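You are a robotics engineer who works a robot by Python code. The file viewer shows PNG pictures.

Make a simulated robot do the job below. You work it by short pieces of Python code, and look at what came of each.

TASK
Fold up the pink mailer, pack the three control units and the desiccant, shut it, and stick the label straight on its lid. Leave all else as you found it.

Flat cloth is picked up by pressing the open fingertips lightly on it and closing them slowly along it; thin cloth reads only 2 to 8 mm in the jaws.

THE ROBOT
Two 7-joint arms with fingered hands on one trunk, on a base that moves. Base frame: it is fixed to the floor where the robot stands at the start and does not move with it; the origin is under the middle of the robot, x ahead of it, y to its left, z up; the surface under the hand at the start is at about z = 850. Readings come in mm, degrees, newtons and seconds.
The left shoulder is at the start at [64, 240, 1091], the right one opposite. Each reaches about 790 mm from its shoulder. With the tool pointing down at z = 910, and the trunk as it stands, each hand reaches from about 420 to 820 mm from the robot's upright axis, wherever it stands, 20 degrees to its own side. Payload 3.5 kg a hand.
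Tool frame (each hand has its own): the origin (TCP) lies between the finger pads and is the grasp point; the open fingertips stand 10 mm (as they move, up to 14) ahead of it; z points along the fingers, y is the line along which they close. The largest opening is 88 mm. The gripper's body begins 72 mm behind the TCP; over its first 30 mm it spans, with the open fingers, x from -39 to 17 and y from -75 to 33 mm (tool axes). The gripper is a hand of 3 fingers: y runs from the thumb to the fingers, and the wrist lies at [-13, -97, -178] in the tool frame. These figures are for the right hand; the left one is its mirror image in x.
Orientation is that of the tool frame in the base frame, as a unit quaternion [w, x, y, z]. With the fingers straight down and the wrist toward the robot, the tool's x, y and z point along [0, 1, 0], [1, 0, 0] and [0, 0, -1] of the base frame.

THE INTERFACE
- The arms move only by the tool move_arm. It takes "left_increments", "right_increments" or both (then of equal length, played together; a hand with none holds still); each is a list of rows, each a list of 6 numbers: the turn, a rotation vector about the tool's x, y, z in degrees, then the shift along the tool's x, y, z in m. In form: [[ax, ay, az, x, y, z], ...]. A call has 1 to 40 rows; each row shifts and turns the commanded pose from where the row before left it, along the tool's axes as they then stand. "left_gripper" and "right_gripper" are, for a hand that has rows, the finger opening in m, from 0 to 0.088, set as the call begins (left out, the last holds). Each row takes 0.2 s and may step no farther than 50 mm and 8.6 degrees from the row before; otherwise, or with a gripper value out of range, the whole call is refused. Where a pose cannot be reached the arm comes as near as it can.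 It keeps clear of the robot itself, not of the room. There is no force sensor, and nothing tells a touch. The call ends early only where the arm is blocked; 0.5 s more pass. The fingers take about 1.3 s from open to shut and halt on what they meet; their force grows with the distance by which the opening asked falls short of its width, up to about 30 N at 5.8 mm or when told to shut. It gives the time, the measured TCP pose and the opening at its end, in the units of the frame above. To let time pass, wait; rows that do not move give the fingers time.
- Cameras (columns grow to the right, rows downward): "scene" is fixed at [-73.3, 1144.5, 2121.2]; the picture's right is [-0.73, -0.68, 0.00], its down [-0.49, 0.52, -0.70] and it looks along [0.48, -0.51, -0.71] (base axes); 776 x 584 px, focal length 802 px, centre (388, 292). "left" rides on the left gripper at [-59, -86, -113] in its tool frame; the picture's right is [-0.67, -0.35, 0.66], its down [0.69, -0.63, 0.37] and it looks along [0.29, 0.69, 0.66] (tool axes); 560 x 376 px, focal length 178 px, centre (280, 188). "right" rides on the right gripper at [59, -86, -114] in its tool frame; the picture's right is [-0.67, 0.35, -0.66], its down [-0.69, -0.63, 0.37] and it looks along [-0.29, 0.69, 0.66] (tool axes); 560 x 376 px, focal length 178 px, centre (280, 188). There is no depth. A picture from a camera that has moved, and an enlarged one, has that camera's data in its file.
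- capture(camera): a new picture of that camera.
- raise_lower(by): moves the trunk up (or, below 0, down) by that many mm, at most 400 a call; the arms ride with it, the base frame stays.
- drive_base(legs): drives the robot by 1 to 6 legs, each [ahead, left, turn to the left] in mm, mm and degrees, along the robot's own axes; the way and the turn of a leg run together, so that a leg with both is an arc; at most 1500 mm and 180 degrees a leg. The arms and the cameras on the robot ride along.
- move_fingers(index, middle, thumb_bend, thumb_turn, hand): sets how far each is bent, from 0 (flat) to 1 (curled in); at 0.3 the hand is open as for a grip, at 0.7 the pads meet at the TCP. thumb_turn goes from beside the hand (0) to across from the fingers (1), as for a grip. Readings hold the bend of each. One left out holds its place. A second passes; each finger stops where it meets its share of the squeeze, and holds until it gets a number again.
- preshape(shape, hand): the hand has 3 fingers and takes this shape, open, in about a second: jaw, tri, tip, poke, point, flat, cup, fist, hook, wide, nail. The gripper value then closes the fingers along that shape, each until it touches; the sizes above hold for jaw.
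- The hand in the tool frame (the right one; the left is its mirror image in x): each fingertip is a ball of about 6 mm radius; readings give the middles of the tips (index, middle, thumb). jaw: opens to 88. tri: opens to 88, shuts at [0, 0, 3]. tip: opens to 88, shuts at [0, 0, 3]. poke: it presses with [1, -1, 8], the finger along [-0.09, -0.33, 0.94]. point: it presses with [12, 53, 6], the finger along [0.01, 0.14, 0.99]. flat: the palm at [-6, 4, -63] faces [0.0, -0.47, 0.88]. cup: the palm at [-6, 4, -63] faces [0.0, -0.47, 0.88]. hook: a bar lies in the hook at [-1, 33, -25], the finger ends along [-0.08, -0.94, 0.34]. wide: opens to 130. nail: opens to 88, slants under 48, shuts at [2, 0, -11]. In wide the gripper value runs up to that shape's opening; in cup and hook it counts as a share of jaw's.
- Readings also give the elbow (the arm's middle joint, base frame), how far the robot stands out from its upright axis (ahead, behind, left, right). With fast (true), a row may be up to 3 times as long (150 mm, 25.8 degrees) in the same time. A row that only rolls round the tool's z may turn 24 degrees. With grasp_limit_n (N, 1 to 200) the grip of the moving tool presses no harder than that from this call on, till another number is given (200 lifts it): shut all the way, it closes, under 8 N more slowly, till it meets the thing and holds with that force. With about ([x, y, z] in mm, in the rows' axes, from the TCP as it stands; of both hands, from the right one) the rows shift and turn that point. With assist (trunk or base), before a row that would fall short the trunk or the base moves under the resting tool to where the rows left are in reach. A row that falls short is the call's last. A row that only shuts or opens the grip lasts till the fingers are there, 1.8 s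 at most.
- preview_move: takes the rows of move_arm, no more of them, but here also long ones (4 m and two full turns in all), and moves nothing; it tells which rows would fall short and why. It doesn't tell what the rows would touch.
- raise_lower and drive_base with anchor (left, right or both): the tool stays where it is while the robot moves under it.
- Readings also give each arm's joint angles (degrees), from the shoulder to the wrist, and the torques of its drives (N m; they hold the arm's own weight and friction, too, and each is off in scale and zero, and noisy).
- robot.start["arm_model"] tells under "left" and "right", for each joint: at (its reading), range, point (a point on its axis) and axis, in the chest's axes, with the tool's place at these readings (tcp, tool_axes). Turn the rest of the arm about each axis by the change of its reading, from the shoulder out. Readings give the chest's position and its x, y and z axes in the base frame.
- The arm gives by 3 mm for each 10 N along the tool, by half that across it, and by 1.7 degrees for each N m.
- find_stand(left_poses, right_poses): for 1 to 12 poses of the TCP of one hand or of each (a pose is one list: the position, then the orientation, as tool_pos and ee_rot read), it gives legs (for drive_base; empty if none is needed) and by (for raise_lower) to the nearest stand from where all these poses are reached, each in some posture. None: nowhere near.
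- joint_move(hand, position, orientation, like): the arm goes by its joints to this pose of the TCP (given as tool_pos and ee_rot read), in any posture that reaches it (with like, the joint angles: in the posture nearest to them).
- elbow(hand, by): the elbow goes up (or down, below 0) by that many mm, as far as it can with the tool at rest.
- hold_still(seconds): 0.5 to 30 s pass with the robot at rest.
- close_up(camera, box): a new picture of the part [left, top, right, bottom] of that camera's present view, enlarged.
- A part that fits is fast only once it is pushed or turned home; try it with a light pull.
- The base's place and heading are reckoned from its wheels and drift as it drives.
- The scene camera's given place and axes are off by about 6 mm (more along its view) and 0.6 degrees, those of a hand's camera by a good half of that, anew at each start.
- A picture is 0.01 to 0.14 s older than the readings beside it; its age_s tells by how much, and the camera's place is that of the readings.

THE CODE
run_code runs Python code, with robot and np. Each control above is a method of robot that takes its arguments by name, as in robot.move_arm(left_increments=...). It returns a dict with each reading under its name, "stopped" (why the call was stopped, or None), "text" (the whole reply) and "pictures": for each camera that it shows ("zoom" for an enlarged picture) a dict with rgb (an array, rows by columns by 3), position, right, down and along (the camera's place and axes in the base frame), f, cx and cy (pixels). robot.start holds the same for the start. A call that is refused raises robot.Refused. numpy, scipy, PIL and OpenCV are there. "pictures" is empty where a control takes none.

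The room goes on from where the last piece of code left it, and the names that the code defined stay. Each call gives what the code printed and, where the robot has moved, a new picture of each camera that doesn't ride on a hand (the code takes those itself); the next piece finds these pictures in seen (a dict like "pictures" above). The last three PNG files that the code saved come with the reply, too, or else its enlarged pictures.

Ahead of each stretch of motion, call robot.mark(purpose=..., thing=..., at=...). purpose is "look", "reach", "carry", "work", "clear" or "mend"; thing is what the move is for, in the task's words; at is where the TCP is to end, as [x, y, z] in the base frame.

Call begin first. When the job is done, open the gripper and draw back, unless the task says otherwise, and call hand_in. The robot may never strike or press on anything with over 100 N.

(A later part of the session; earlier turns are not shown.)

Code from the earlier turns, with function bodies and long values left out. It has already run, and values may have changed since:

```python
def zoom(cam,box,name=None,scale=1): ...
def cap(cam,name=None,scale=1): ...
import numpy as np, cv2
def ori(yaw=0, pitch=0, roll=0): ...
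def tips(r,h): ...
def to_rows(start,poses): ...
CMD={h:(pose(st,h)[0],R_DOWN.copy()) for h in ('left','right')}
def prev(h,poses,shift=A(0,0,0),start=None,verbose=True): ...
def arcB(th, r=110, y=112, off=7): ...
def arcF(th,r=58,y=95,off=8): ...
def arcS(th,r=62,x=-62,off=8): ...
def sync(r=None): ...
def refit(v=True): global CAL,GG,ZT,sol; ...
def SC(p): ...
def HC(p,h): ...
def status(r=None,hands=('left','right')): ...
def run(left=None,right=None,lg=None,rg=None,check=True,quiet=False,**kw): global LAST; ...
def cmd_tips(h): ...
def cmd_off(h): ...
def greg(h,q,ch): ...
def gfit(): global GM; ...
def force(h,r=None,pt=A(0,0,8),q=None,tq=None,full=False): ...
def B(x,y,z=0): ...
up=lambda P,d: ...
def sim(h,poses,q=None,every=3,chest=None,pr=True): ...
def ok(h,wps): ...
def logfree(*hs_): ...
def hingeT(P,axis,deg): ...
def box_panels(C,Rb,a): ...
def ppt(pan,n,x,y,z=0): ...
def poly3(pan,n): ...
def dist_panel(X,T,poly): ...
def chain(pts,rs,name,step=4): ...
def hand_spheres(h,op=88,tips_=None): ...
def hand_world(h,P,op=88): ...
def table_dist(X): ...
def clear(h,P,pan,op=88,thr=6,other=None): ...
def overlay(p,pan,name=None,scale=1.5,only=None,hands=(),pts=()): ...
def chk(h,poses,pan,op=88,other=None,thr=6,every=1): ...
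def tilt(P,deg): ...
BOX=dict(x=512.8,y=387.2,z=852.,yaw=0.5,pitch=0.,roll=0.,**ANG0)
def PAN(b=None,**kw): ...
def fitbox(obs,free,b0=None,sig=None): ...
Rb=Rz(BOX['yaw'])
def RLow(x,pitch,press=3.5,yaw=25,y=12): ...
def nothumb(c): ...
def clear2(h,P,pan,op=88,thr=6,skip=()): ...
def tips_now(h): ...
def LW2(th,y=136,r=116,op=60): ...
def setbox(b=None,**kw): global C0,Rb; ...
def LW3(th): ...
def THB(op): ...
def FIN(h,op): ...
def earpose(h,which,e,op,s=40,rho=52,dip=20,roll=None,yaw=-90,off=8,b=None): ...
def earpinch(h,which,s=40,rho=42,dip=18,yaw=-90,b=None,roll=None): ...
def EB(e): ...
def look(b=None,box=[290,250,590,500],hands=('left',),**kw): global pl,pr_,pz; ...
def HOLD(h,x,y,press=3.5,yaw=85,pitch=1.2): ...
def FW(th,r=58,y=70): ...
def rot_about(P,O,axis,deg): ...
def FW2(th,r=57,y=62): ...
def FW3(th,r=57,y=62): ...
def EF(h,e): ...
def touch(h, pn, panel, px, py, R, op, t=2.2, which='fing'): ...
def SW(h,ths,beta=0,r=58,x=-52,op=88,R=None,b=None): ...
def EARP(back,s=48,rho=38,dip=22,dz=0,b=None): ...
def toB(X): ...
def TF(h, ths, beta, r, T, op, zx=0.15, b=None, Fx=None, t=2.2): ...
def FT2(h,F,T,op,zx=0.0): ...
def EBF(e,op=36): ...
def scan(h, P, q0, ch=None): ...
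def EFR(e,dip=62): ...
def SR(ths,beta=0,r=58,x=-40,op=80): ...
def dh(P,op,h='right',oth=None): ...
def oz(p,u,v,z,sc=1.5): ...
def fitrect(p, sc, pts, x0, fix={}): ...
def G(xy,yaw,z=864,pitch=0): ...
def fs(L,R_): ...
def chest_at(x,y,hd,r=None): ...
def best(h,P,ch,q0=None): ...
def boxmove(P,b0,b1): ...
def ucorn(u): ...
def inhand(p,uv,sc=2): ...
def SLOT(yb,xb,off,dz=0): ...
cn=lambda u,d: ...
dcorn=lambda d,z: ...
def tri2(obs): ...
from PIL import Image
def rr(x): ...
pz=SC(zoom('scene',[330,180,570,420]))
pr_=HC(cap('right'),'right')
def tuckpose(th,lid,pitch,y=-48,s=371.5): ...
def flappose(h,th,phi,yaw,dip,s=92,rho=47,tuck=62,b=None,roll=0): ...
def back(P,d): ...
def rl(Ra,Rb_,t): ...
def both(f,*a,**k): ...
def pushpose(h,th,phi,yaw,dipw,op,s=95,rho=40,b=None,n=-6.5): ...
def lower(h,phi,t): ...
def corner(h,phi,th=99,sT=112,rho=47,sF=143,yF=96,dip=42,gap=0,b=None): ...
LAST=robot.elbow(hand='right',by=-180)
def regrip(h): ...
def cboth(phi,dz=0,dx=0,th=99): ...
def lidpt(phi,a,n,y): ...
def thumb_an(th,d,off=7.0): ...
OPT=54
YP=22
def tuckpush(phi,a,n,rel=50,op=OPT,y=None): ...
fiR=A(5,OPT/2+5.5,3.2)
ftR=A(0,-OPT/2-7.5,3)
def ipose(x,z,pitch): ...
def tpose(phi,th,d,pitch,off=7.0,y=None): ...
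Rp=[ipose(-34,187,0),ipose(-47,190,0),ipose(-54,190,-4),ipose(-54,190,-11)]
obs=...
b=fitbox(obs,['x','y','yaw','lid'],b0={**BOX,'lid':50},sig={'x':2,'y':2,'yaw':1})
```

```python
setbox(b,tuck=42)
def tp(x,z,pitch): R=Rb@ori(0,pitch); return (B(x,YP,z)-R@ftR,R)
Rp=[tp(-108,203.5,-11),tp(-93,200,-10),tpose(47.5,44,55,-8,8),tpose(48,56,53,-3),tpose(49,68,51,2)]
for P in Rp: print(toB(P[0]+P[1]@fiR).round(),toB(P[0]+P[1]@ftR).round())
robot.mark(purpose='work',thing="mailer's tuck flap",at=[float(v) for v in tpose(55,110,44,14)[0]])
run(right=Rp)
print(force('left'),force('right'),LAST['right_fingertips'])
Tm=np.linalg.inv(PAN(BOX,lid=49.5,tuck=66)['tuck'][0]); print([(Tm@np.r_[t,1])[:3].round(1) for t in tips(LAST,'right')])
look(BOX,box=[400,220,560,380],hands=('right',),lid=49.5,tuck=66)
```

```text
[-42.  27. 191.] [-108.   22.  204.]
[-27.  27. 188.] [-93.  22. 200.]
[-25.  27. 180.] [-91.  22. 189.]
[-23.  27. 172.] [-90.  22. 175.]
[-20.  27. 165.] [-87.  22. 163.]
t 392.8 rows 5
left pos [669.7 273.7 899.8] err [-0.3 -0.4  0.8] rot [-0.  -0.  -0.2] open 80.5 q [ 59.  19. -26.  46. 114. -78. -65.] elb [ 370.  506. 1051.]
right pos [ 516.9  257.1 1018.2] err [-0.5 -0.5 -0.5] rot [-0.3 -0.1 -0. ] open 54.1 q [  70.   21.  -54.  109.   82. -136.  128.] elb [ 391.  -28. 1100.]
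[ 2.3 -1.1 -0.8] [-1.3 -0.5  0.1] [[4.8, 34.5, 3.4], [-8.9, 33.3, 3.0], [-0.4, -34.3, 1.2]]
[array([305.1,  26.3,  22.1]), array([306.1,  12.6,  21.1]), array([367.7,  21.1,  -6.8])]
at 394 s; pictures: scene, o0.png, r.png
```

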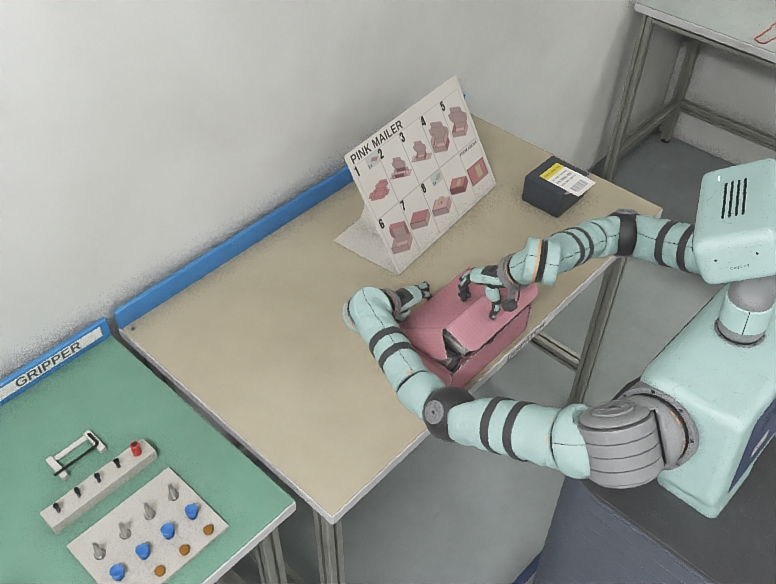

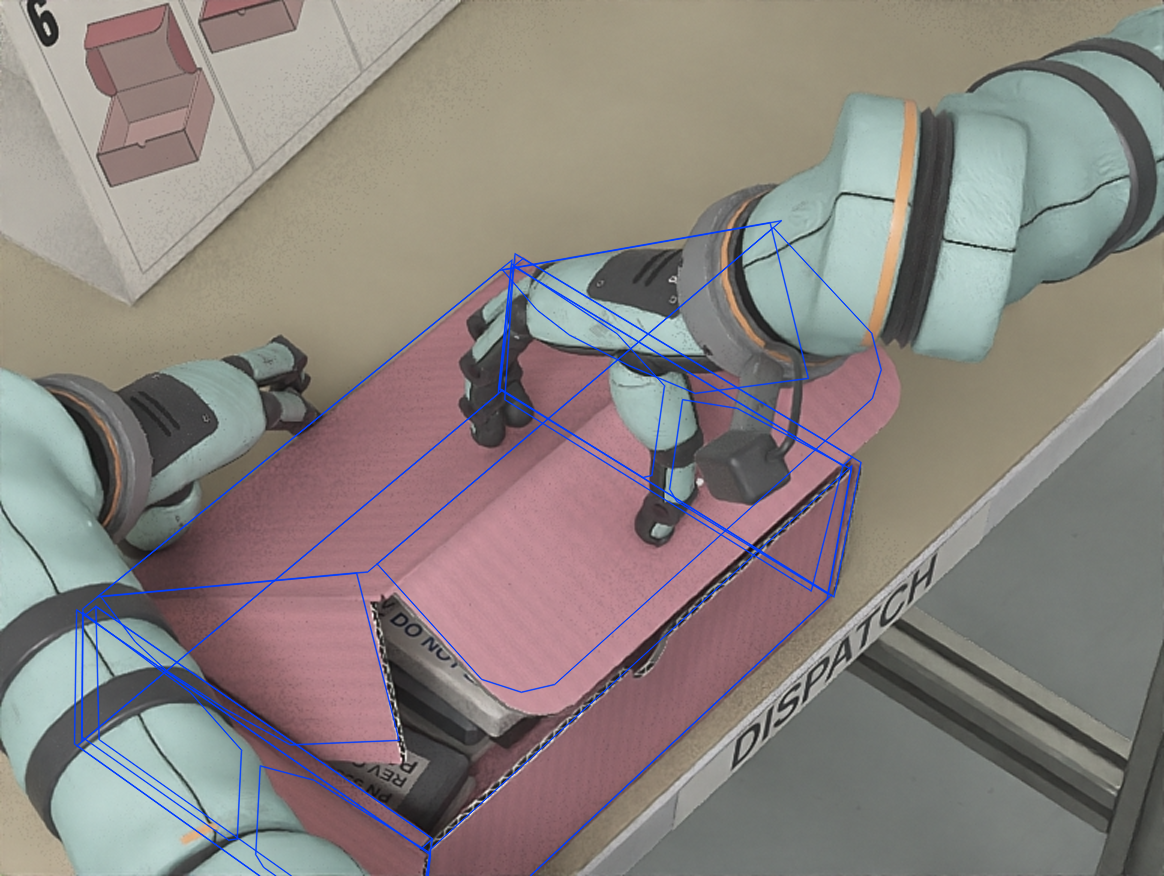

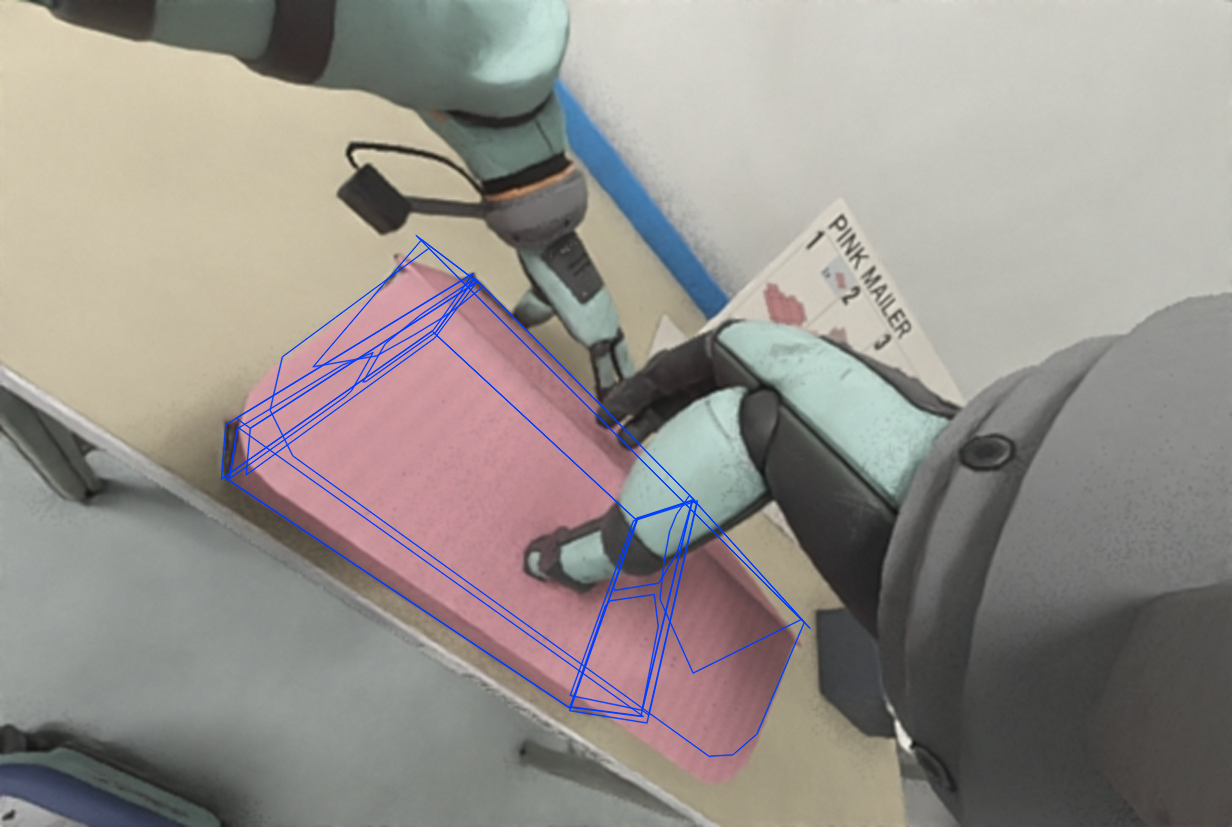

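```python
obs=[(pz,1.5,[('lid',316,117.3,376,601),('fL',287,183,404,764),('front',-156.5,125.3,430,848),('front',-156.5,-125.3,852,462)]),
(pr_,2.2,[('lid',316,117.3,398,257),('lid',316,-117.3,800,642),('front',-156.5,125.3,230,423)])]
b=fitbox(obs,['x','y','yaw','lid'],b0={**BOX,'lid':54},sig={'x':2,'y':2,'yaw':1})
for th in (52,56,60):
    Tm=np.linalg.inv(PAN(b,tuck=th)['tuck'][0]); print(th,[(Tm@np.r_[t,1])[:3].round(1) for t in tips(LAST,'right')])
Tm=np.linalg.inv(PAN(b)['lid'][0]); print([(Tm@np.r_[t,1])[:3].round(1) for t in tips(LAST,'right')])
look(b,box=[400,220,560,380],hands=('right','left'),tuck=57)
```

```text
{'x': 570.3, 'y': 237.2, 'yaw': 1.2, 'lid': 52.8} res [ 1.3 -1.5 -0.8 -1.3  0.1  1.   0.1  2.  -1.8 -0.6 -3.  -0.3  3.   2. ]
52 [array([293.3,  25.8,  14.3]), array([294.4,  12.1,  13.5]), array([360.1,  20.5,  -2.5])]
56 [array([294.4,  25.8,  15.8]), array([295.4,  12.1,  15. ]), array([359.8,  20.5,  -5.6])]
60 [array([295.5,  25.8,  17.3]), array([296.5,  12.1,  16.4]), array([359.3,  20.5,  -8.6])]
[array([290.8,  25.8,  -9.1]), array([292. ,  12.1,  -8.7]), array([345.1,  20.5,  33.2])]
at 394 s; pictures: o0.png, l.png, r.png
```

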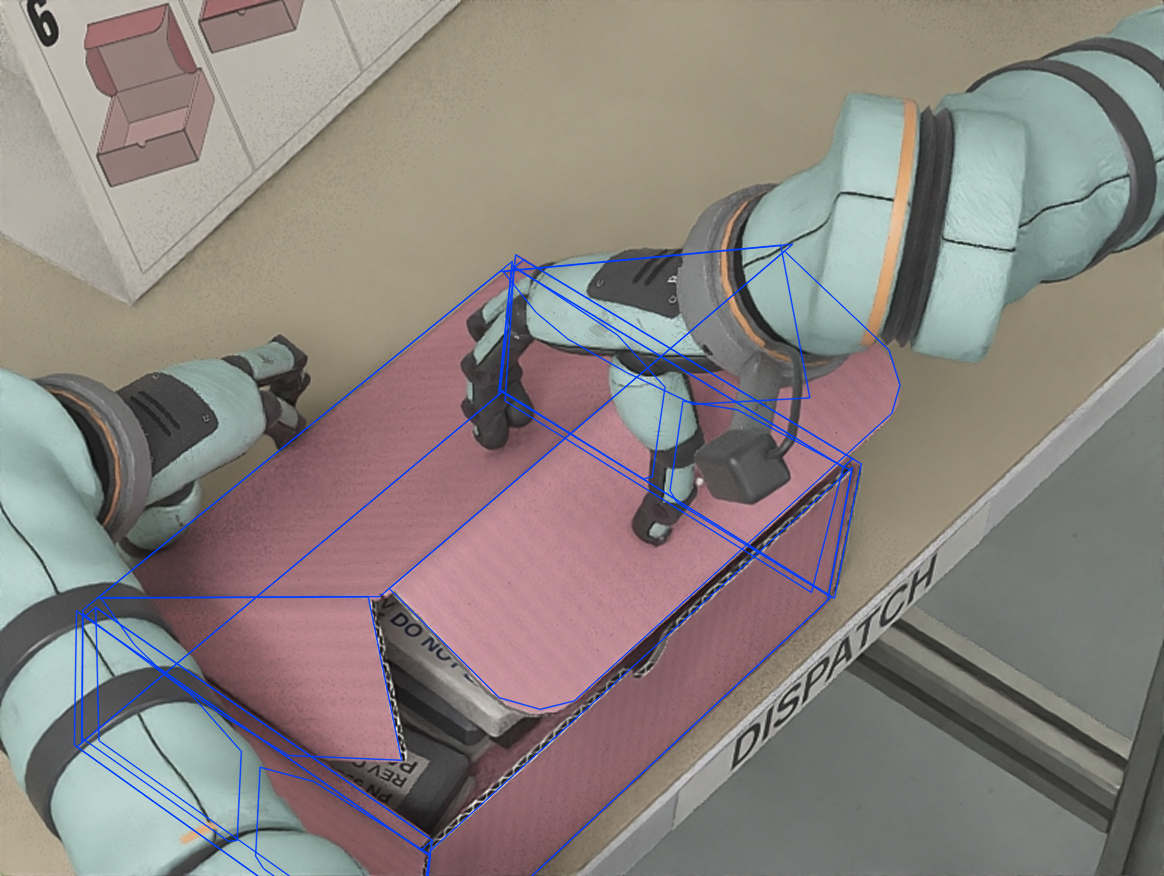

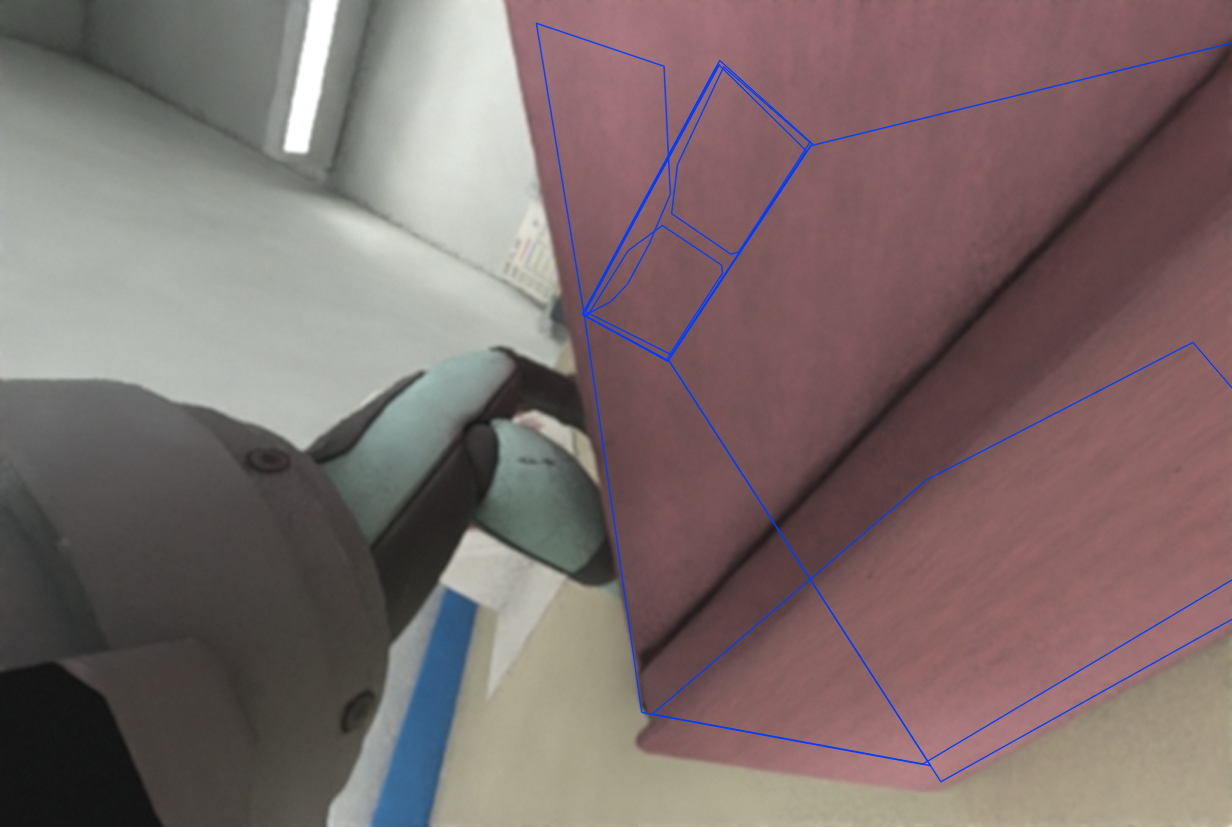

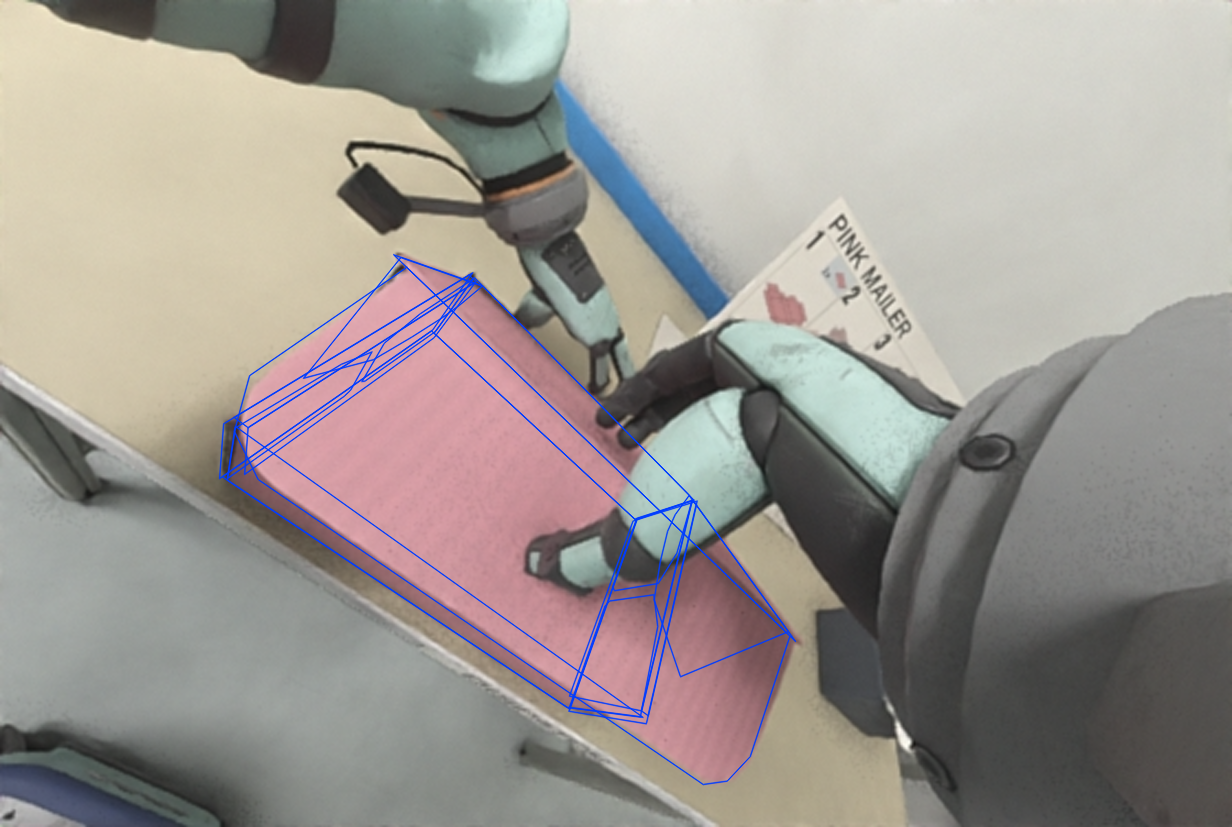

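```python
setbox(b,tuck=57)
def tq(phi,th,d,gap=10,off=7.0):
    a,n=thumb_an(th,d,off); rel=np.degrees(np.arcsin((gap-n)/67.3)); return tpose(phi,th,d,rel-(90-phi),off),rel-(90-phi)
sq=[(53,66,43),(53.3,77,42),(53.6,88,41),(54,98,40.2),(54.5,106,39.6),(55,111,39.2)]
Rp=[tq(*s)[0] for s in sq]; print([round(tq(*s)[1],1) for s in sq],[toB(P[0]+P[1]@ftR).round() for P in Rp])
run(right=Rp)
print(force('left'),force('right'),LAST['right_fingertips'])
Tm=np.linalg.inv(PAN(BOX,lid=55.5,tuck=106)['tuck'][0]); print([(Tm@np.r_[t,1])[:3].round(1) for t in tips(LAST,'right')])
look(BOX,box=[400,220,560,380],hands=('right',),lid=55.5,tuck=106)
```

```text
[np.float64(6.6), np.float64(10.5), np.float64(12.5), np.float64(13.0), np.float64(12.5), np.float64(11.9)] [array([-87.,  22., 156.]), array([-83.,  22., 148.]), array([-78.,  22., 142.]), array([-72.,  22., 136.]), array([-68.,  22., 132.]), array([-65.,  22., 130.])]
t 396.2 rows 6
left pos [669.2 273.8 900.4] err [-0.8 -0.3  1.4] rot [-0.  -0.  -0.2] open 80.0 q [ 59.  19. -26.  45. 114. -79. -65.] elb [ 373.  503. 1054.]
right pos [536.1 258.  991. ] err [-1.7 -0.6 -1. ] rot [-0.3 -0.3  0.1] open 55.2 q [  67.   22.  -60.  110.   62. -125.  122.] elb [ 385.  -41. 1084.]
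[1.1 0.1 0.9] [-6.9 -0.7  2.9] [[4.8, 32.5, 2.1], [-8.9, 33.3, 3.0], [-0.4, -36.4, 2.2]]
[array([322.1,  26.3,  51.5]), array([322.4,  12.6,  52.6]), array([357.8,  20.9,  -7.4])]
at 397 s; pictures: scene, o0.png, r.png
```

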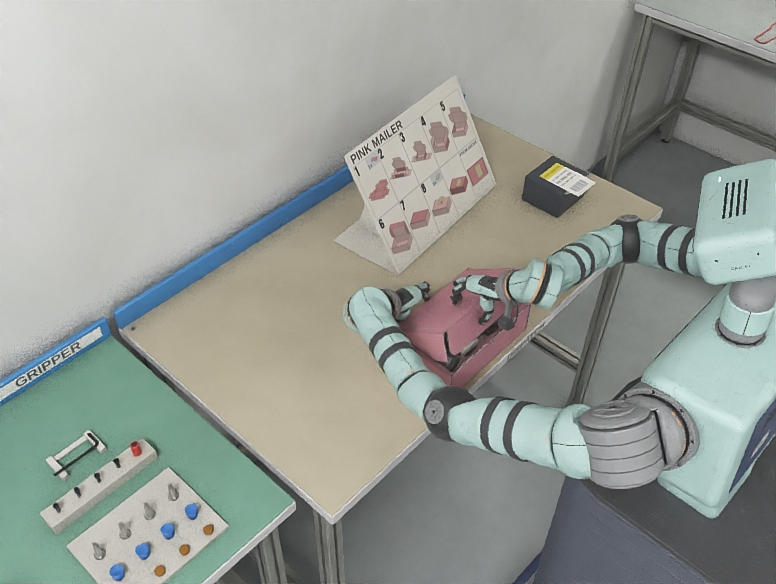

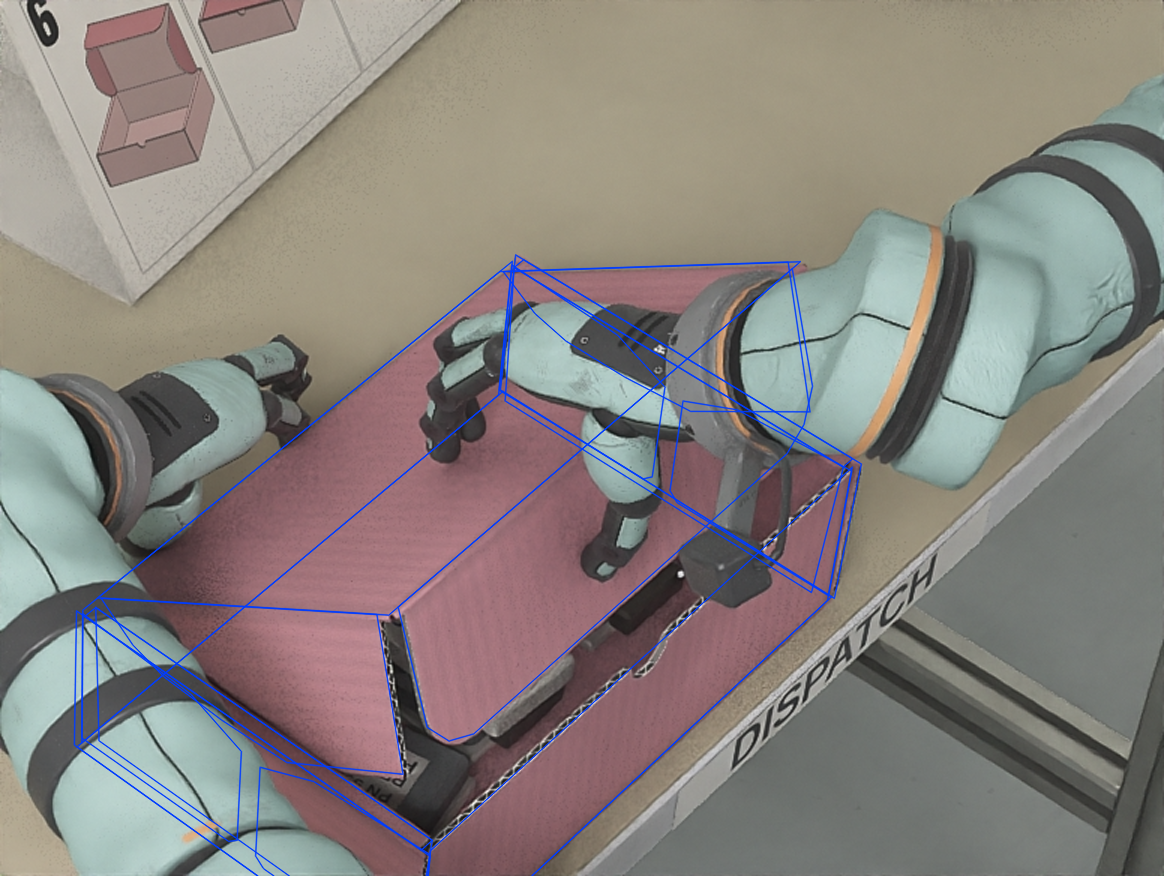

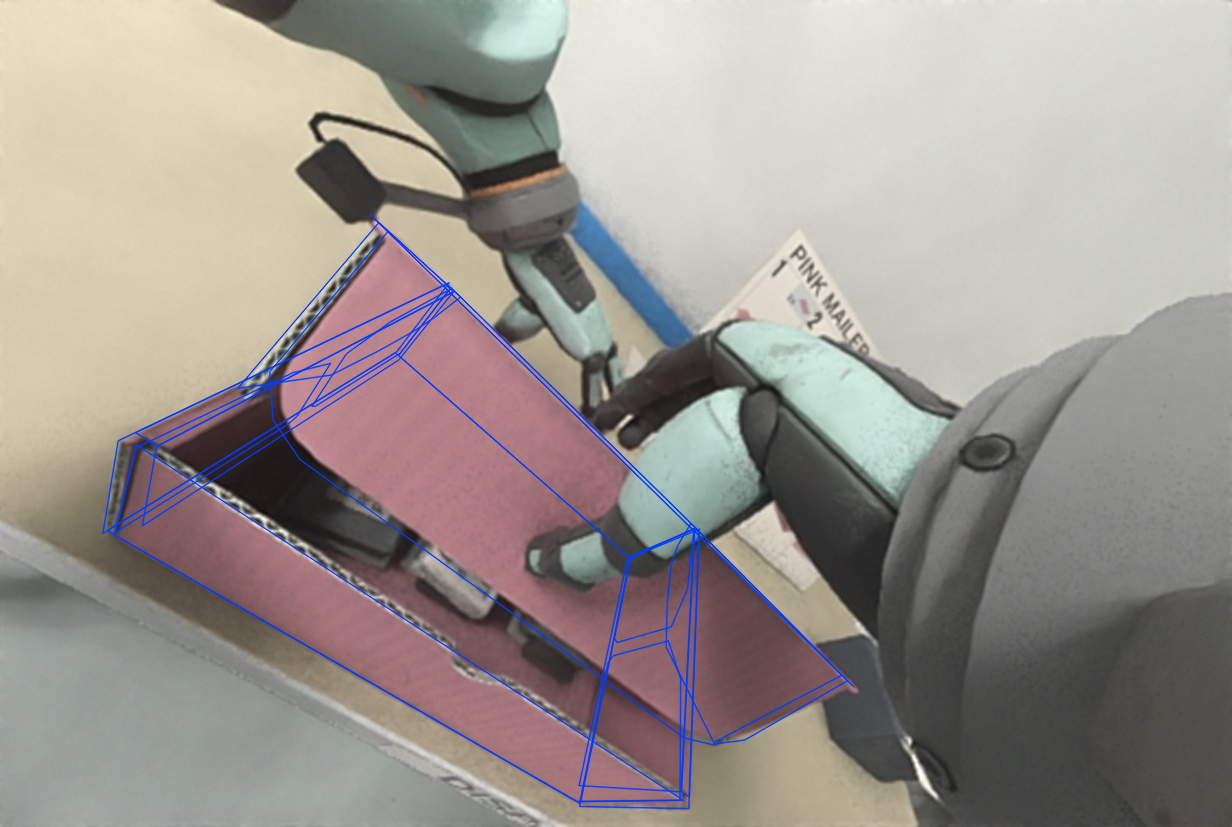

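```python
sq=[(57,111,39.5),(60,111,39.5),(63.5,111,39.5),(66,111,39.5)]
Rp=[tq(*s)[0] for s in sq]
robot.mark(purpose='work',thing="mailer's lid",at=[float(v) for v in tq(72,106,39.5)[0][0]])
run(right=Rp)
print(force('left'),force('right'),LAST['right_fingertips'])
Tm=np.linalg.inv(PAN(BOX,lid=66.5,tuck=107)['tuck'][0]); print([(Tm@np.r_[t,1])[:3].round(1) for t in tips(LAST,'right')],[toB(t).round(1) for t in tips(LAST,'right')])
look(BOX,box=[400,220,560,380],hands=('right',),lid=66.5,tuck=107)
```

```text
t 398.7 rows 4
left pos [668.8 273.7 899.6] err [-1.2 -0.4  0.6] rot [-0.  -0.  -0.2] open 80.5 q [ 59.  19. -26.  45. 114. -79. -65.] elb [ 373.  503. 1054.]
right pos [526.4 257.2 969.7] err [-1.  -1.2  0.8] rot [ 0.   0.1 -0. ] open 53.7 q [  63.   22.  -69.  113.   45. -124.  127.] elb [ 372.  -43. 1060.]
[1.4 0.3 1.7] [-2.7 -0.8  2.2] [[4.8, 32.5, 2.1], [-8.9, 33.3, 3.0], [0.0, -33.7, 1.9]]
[array([320.9,  25.6,  51.5]), array([321.3,  11.9,  52.7]), array([353.9,  20.9,  -5.8])] [array([-12.8,  25.6, 128.5]), array([-11.7,  11.9, 128. ]), array([-73.8,  20.9, 102.7])]
at 400 s; pictures: scene, o0.png, r.png
```

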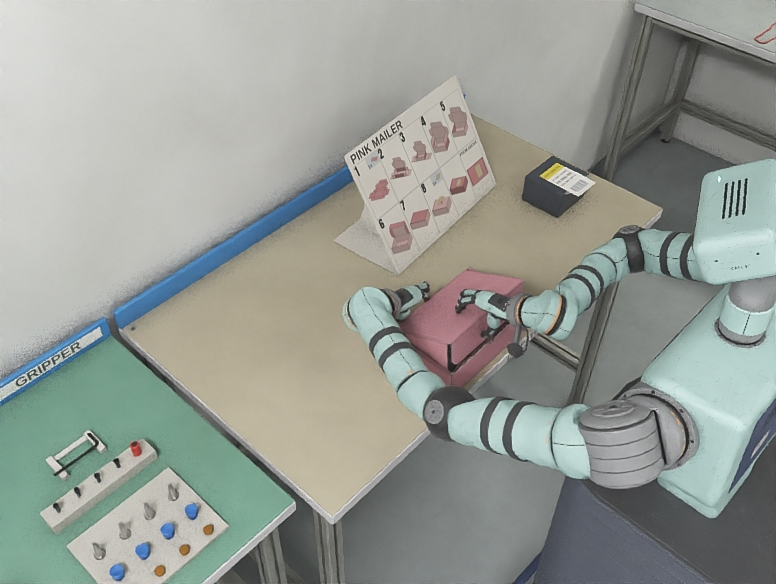

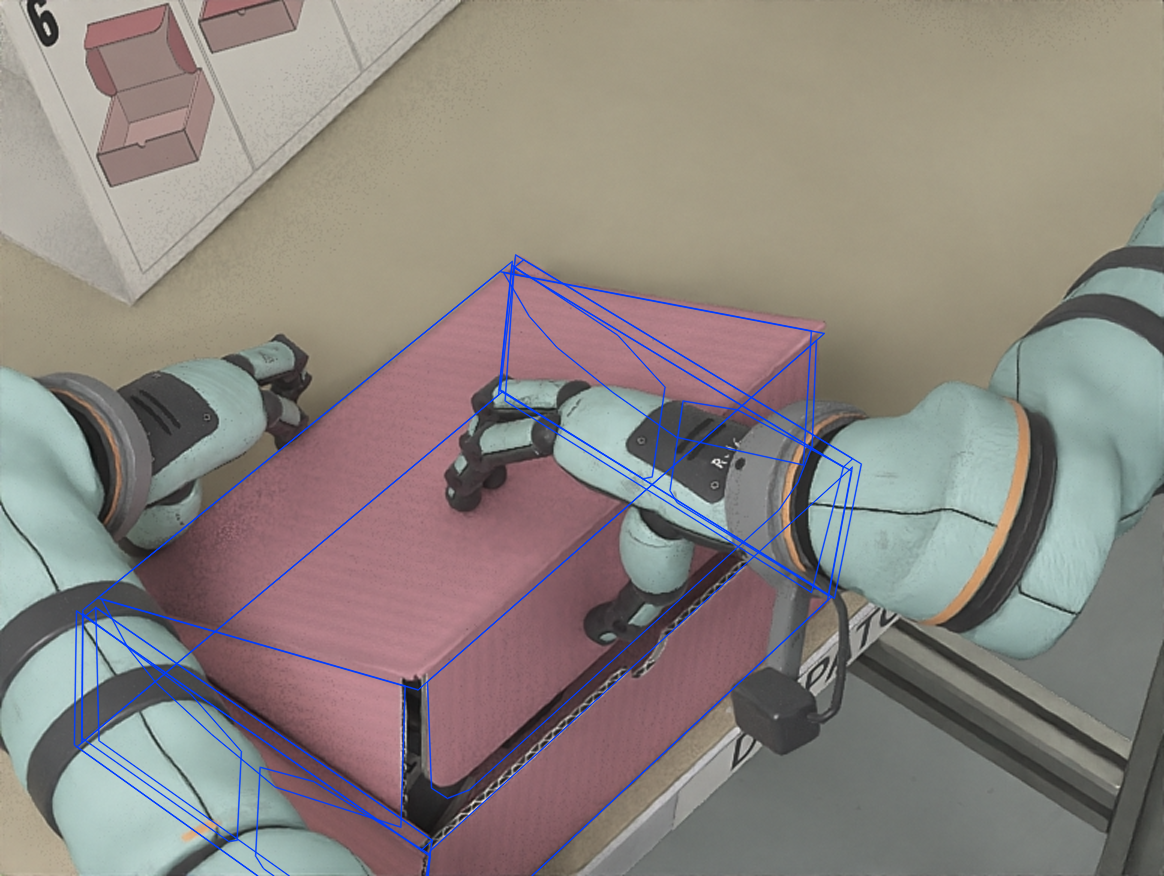

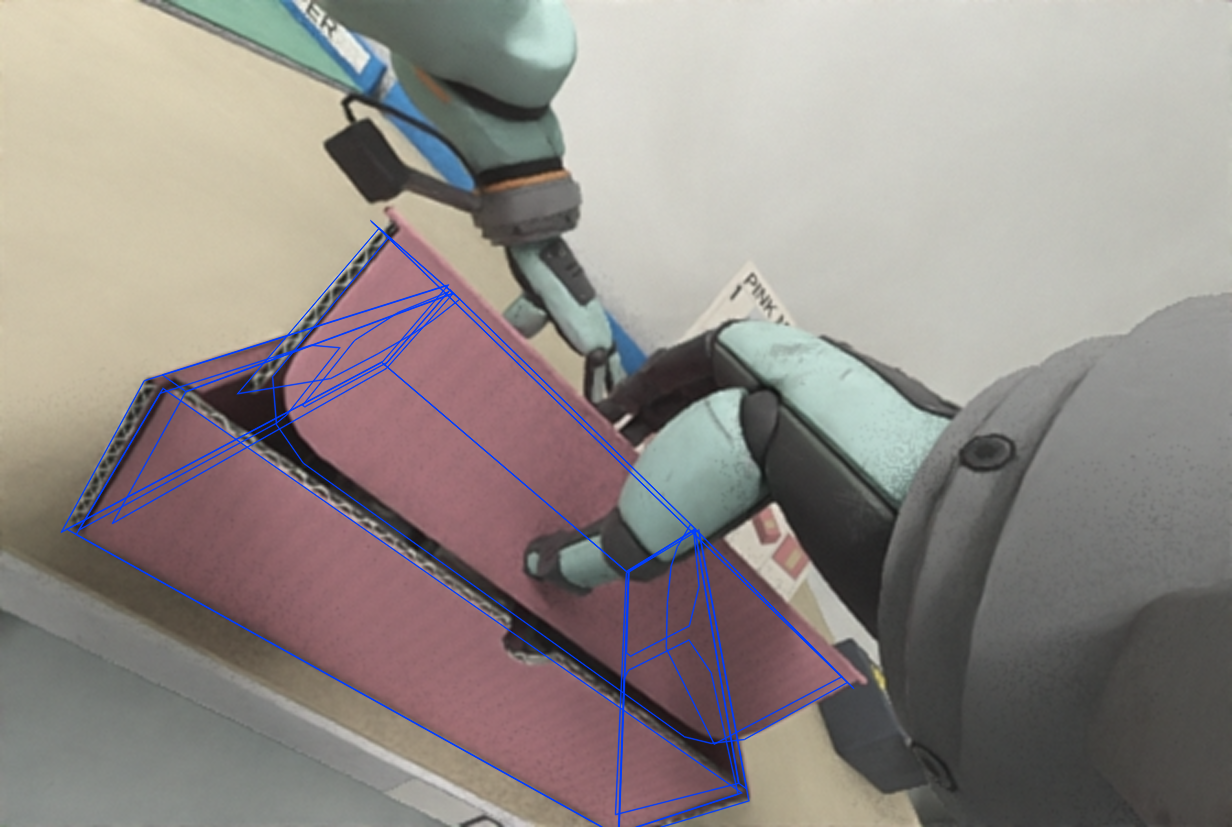

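```python
Rp=[tq(69,110,39.5)[0],tq(72,108,39)[0]]
P=Rp[-1]; I=toB(P[0]+P[1]@fiR); print(I.round(1),toB(P[0]+P[1]@ftR).round(1),tq(72,108,39)[1])
Rp+=[ipose(I[0]-9,I[2]+0.5,28),ipose(I[0]-19,I[2]+1,28),ipose(-44,I[2]-4,29),ipose(-46,103,31),ipose(-47,93,33),ipose(-48,86,34)]
for P in Rp: print(toB(P[0]+P[1]@fiR).round(),toB(P[0]+P[1]@ftR).round(),clear2('right',P,{'front':PAN(BOX)['front']},OPT,12))
robot.mark(purpose='work',thing="mailer's lid",at=[float(v) for v in Rp[-1][0]])
run(right=Rp)
print(force('left'),force('right'),LAST['right_fingertips'],[toB(t).round(1) for t in tips(LAST,'right')])
look(BOX,box=[400,240,560,400],hands=('right',),lid=89,tuck=90)
```

```text
[-18.3  27.  117.4] [-77.   22.   85.1] 29.042733160425655
[-15.  27. 122.] [-75.  22.  93.] []
[-18.  27. 117.] [-77.  22.  85.] ['front:thb2 6']
[-27.  27. 118.] [-87.  22.  87.] ['front:thb2 7']
[-37.  27. 118.] [-97.  22.  87.] []
[-44.  27. 113.] [-103.   22.   81.] []
[-46.  27. 103.] [-104.   22.   69.] []
[-47.  27.  93.] [-103.   22.   57.] []
[-48.  27.  86.] [-104.   22.   49.] []
t 401.8 rows 8
left pos [668.9 273.9 899.2] err [-1.1 -0.2  0.2] rot [-0.  -0.  -0.2] open 79.4 q [ 59.  19. -26.  46. 114. -79. -65.] elb [ 374.  504. 1057.]
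right pos [492.9 255.3 921.3] err [-0.3 -2.4 -1.2] rot [ 0.  -0.4 -0.1] open 53.7 q [  57.   21.  -82.  114.   26. -127.  138.] elb [ 351.  -46. 1029.]
[0.6 0.3 0.7] [-1.3 -0.9  4. ] [[5.0, 32.1, 3.9], [-8.6, 33.4, 4.1], [-0.5, -33.7, 1.9]] [array([-48.3,  24.6,  84.2]), array([-47.2,  11. ,  84.8]), array([-103.8,   19.2,   48.7])]
at 403 s; pictures: scene, o0.png, r.png
```

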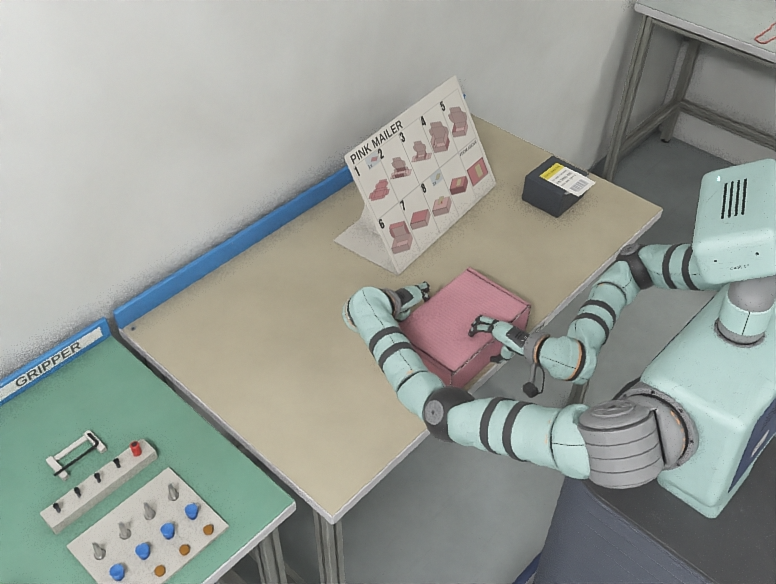

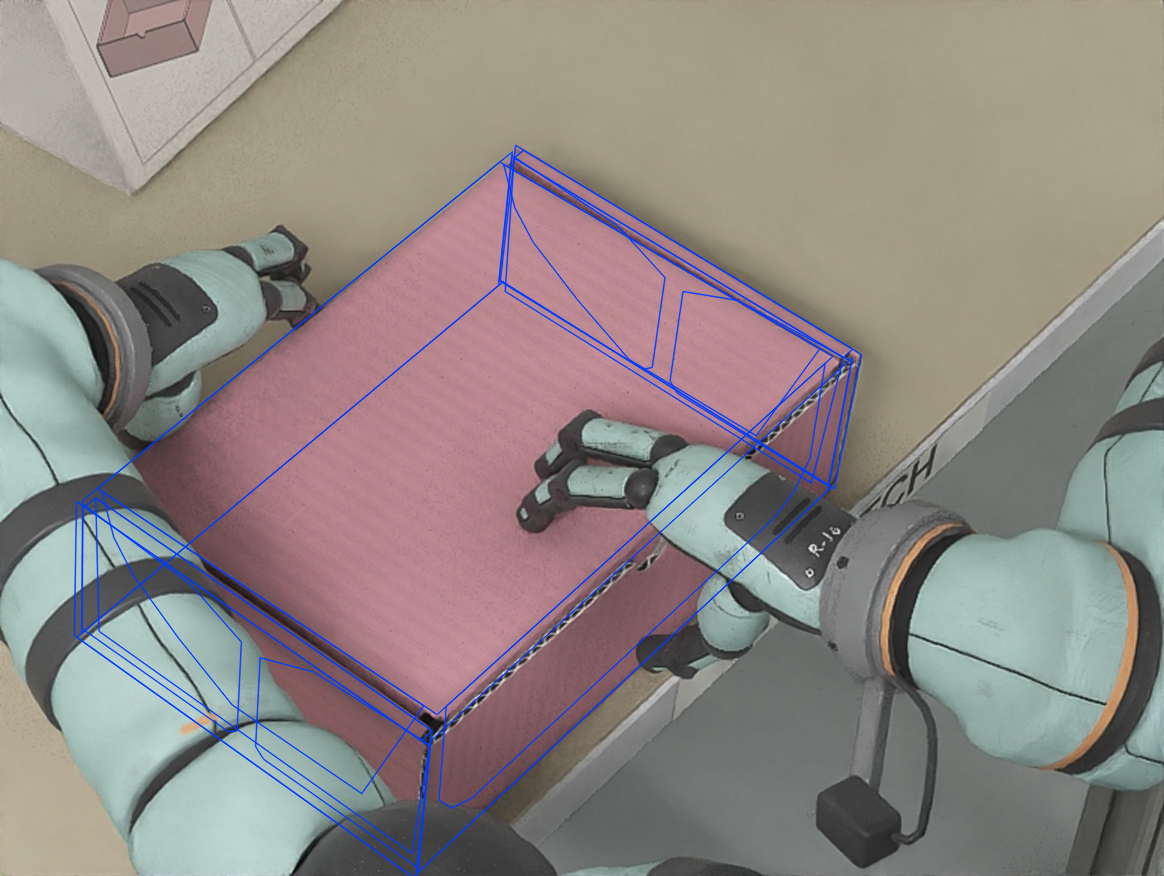

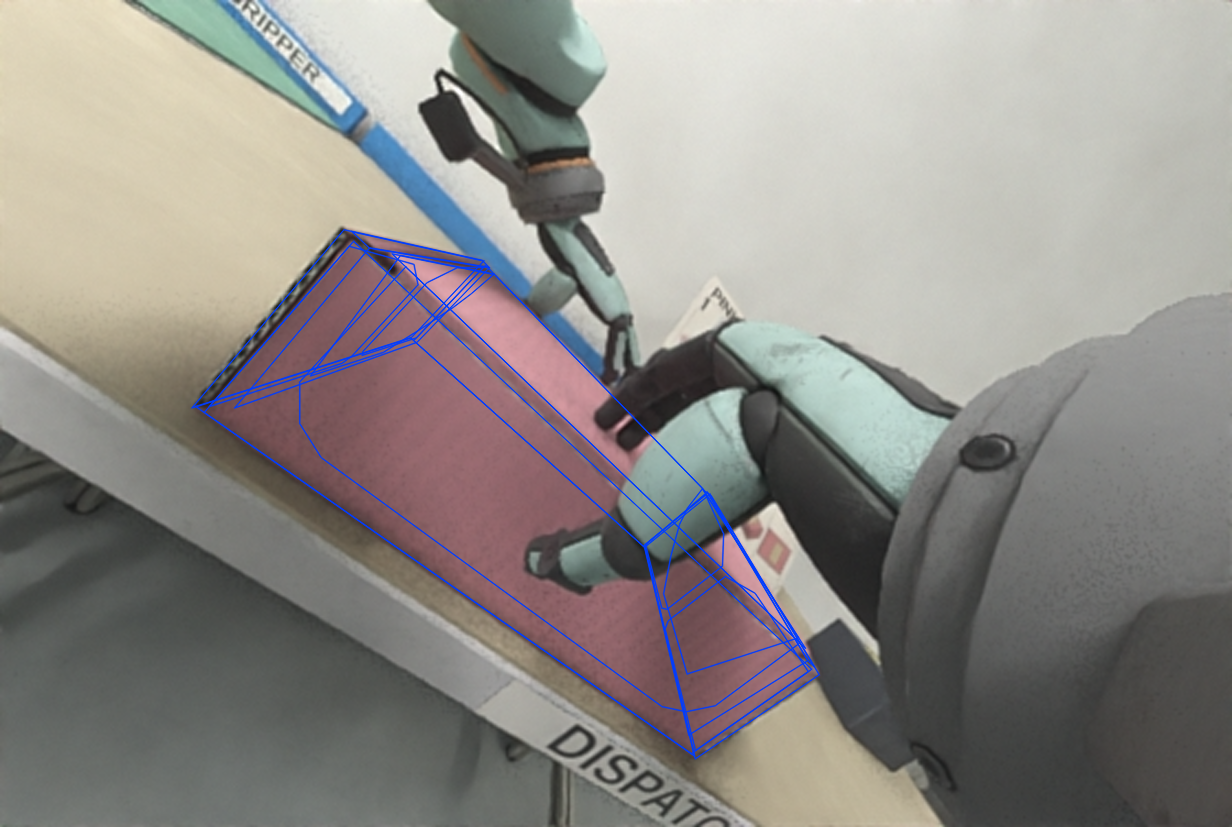

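```python
Rp=[ipose(-48,83,34),ipose(-48,80,34),ipose(-48,79,34)]
robot.mark(purpose='work',thing="mailer's lid",at=[float(v) for v in Rp[-1][0]])
run(right=Rp)
print(force('left'),force('right'),LAST['right_fingertips'],[toB(t).round(1) for t in tips(LAST,'right')])
z=zoom('scene',[430,330,490,390]); Image.fromarray(z['rgb']).save('t.png')
z=zoom('scene',[490,270,550,330]); Image.fromarray(z['rgb']).save('t2.png')
```

```text
t 403.6 rows 3
left pos [668.9 273.9 899.2] err [-1.1 -0.2  0.2] rot [ 0.1 -0.  -0.1] open 80.0 q [ 59.  19. -26.  46. 114. -79. -65.] elb [ 374.  504. 1057.]
right pos [493.4 255.7 916.2] err [ 0.2 -2.   0.7] rot [ 0.  -0.4 -0.1] open 53.1 q [  57.   21.  -83.  113.   25. -126.  138.] elb [ 352.  -46. 1025.]
[ 0.8 -0.2  0.7] [-0.3 -0.5  2.7] [[5.7, 32.9, 3.3], [-8.9, 33.1, 3.3], [-0.5, -33.7, 1.9]] [array([-47.5,  25.7,  80.1]), array([-47.4,  11.1,  80.2]), array([-103.3,   19.6,   43.6])]
at 404 s; pictures: scene, t.png, t2.png
```

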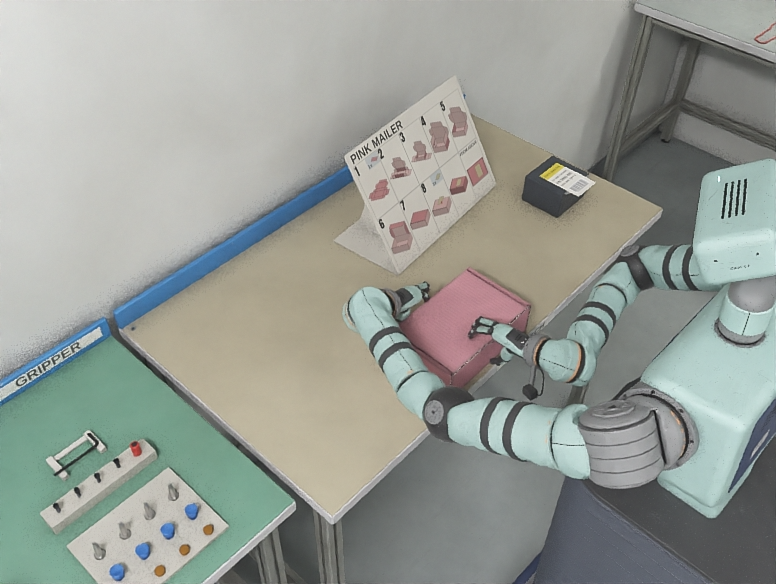

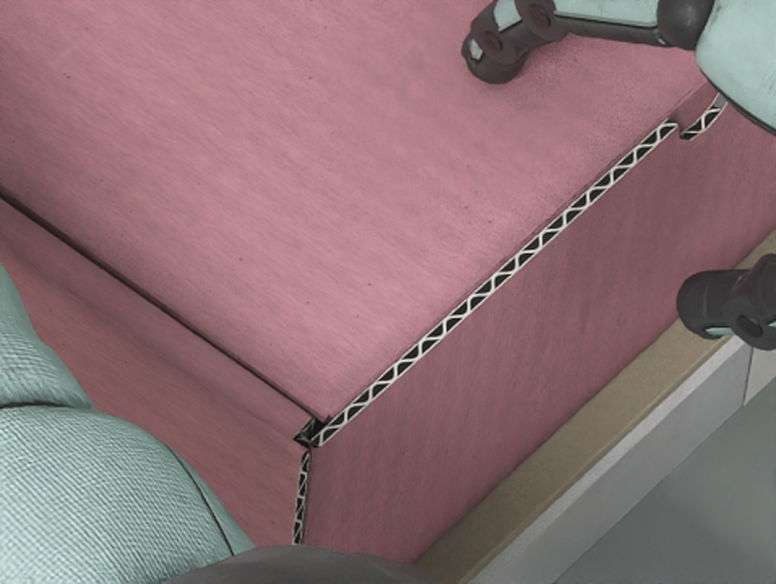

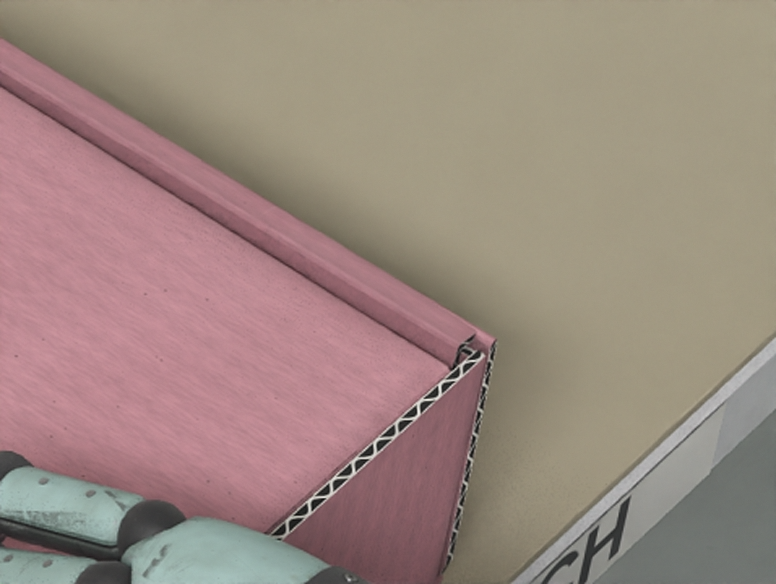

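```python
Rp=[ipose(-48,84,34),ipose(-51,98,35),ipose(-56,116,36)]
robot.mark(purpose='clear',thing="mailer's lid",at=[float(v) for v in Rp[-1][0]])
run(right=Rp)
z=zoom('scene',[430,330,490,390]); Image.fromarray(z['rgb']).save('t.png')
z=zoom('scene',[490,270,550,330]); Image.fromarray(z['rgb']).save('t2.png')
Image.fromarray(cap('right')['rgb']).resize((1120,752)).save('r.png')
```

```text
t 405.4 rows 3
left pos [669.1 275.  901.1] err [-0.9  0.9  2.1] rot [ 0.1 -0.  -0.1] open 80.2 q [ 59.  19. -26.  46. 114. -79. -65.] elb [ 374.  504. 1057.]
right pos [487.5 256.1 949.8] err [ 1.8 -1.4 -1.7] rot [-0.2 -0.1 -0.1] open 52.8 q [  57.   20.  -79.  118.   27. -132.  136.] elb [ 350.  -47. 1024.]
at 406 s; pictures: scene, t.png, t2.png, r.png
```

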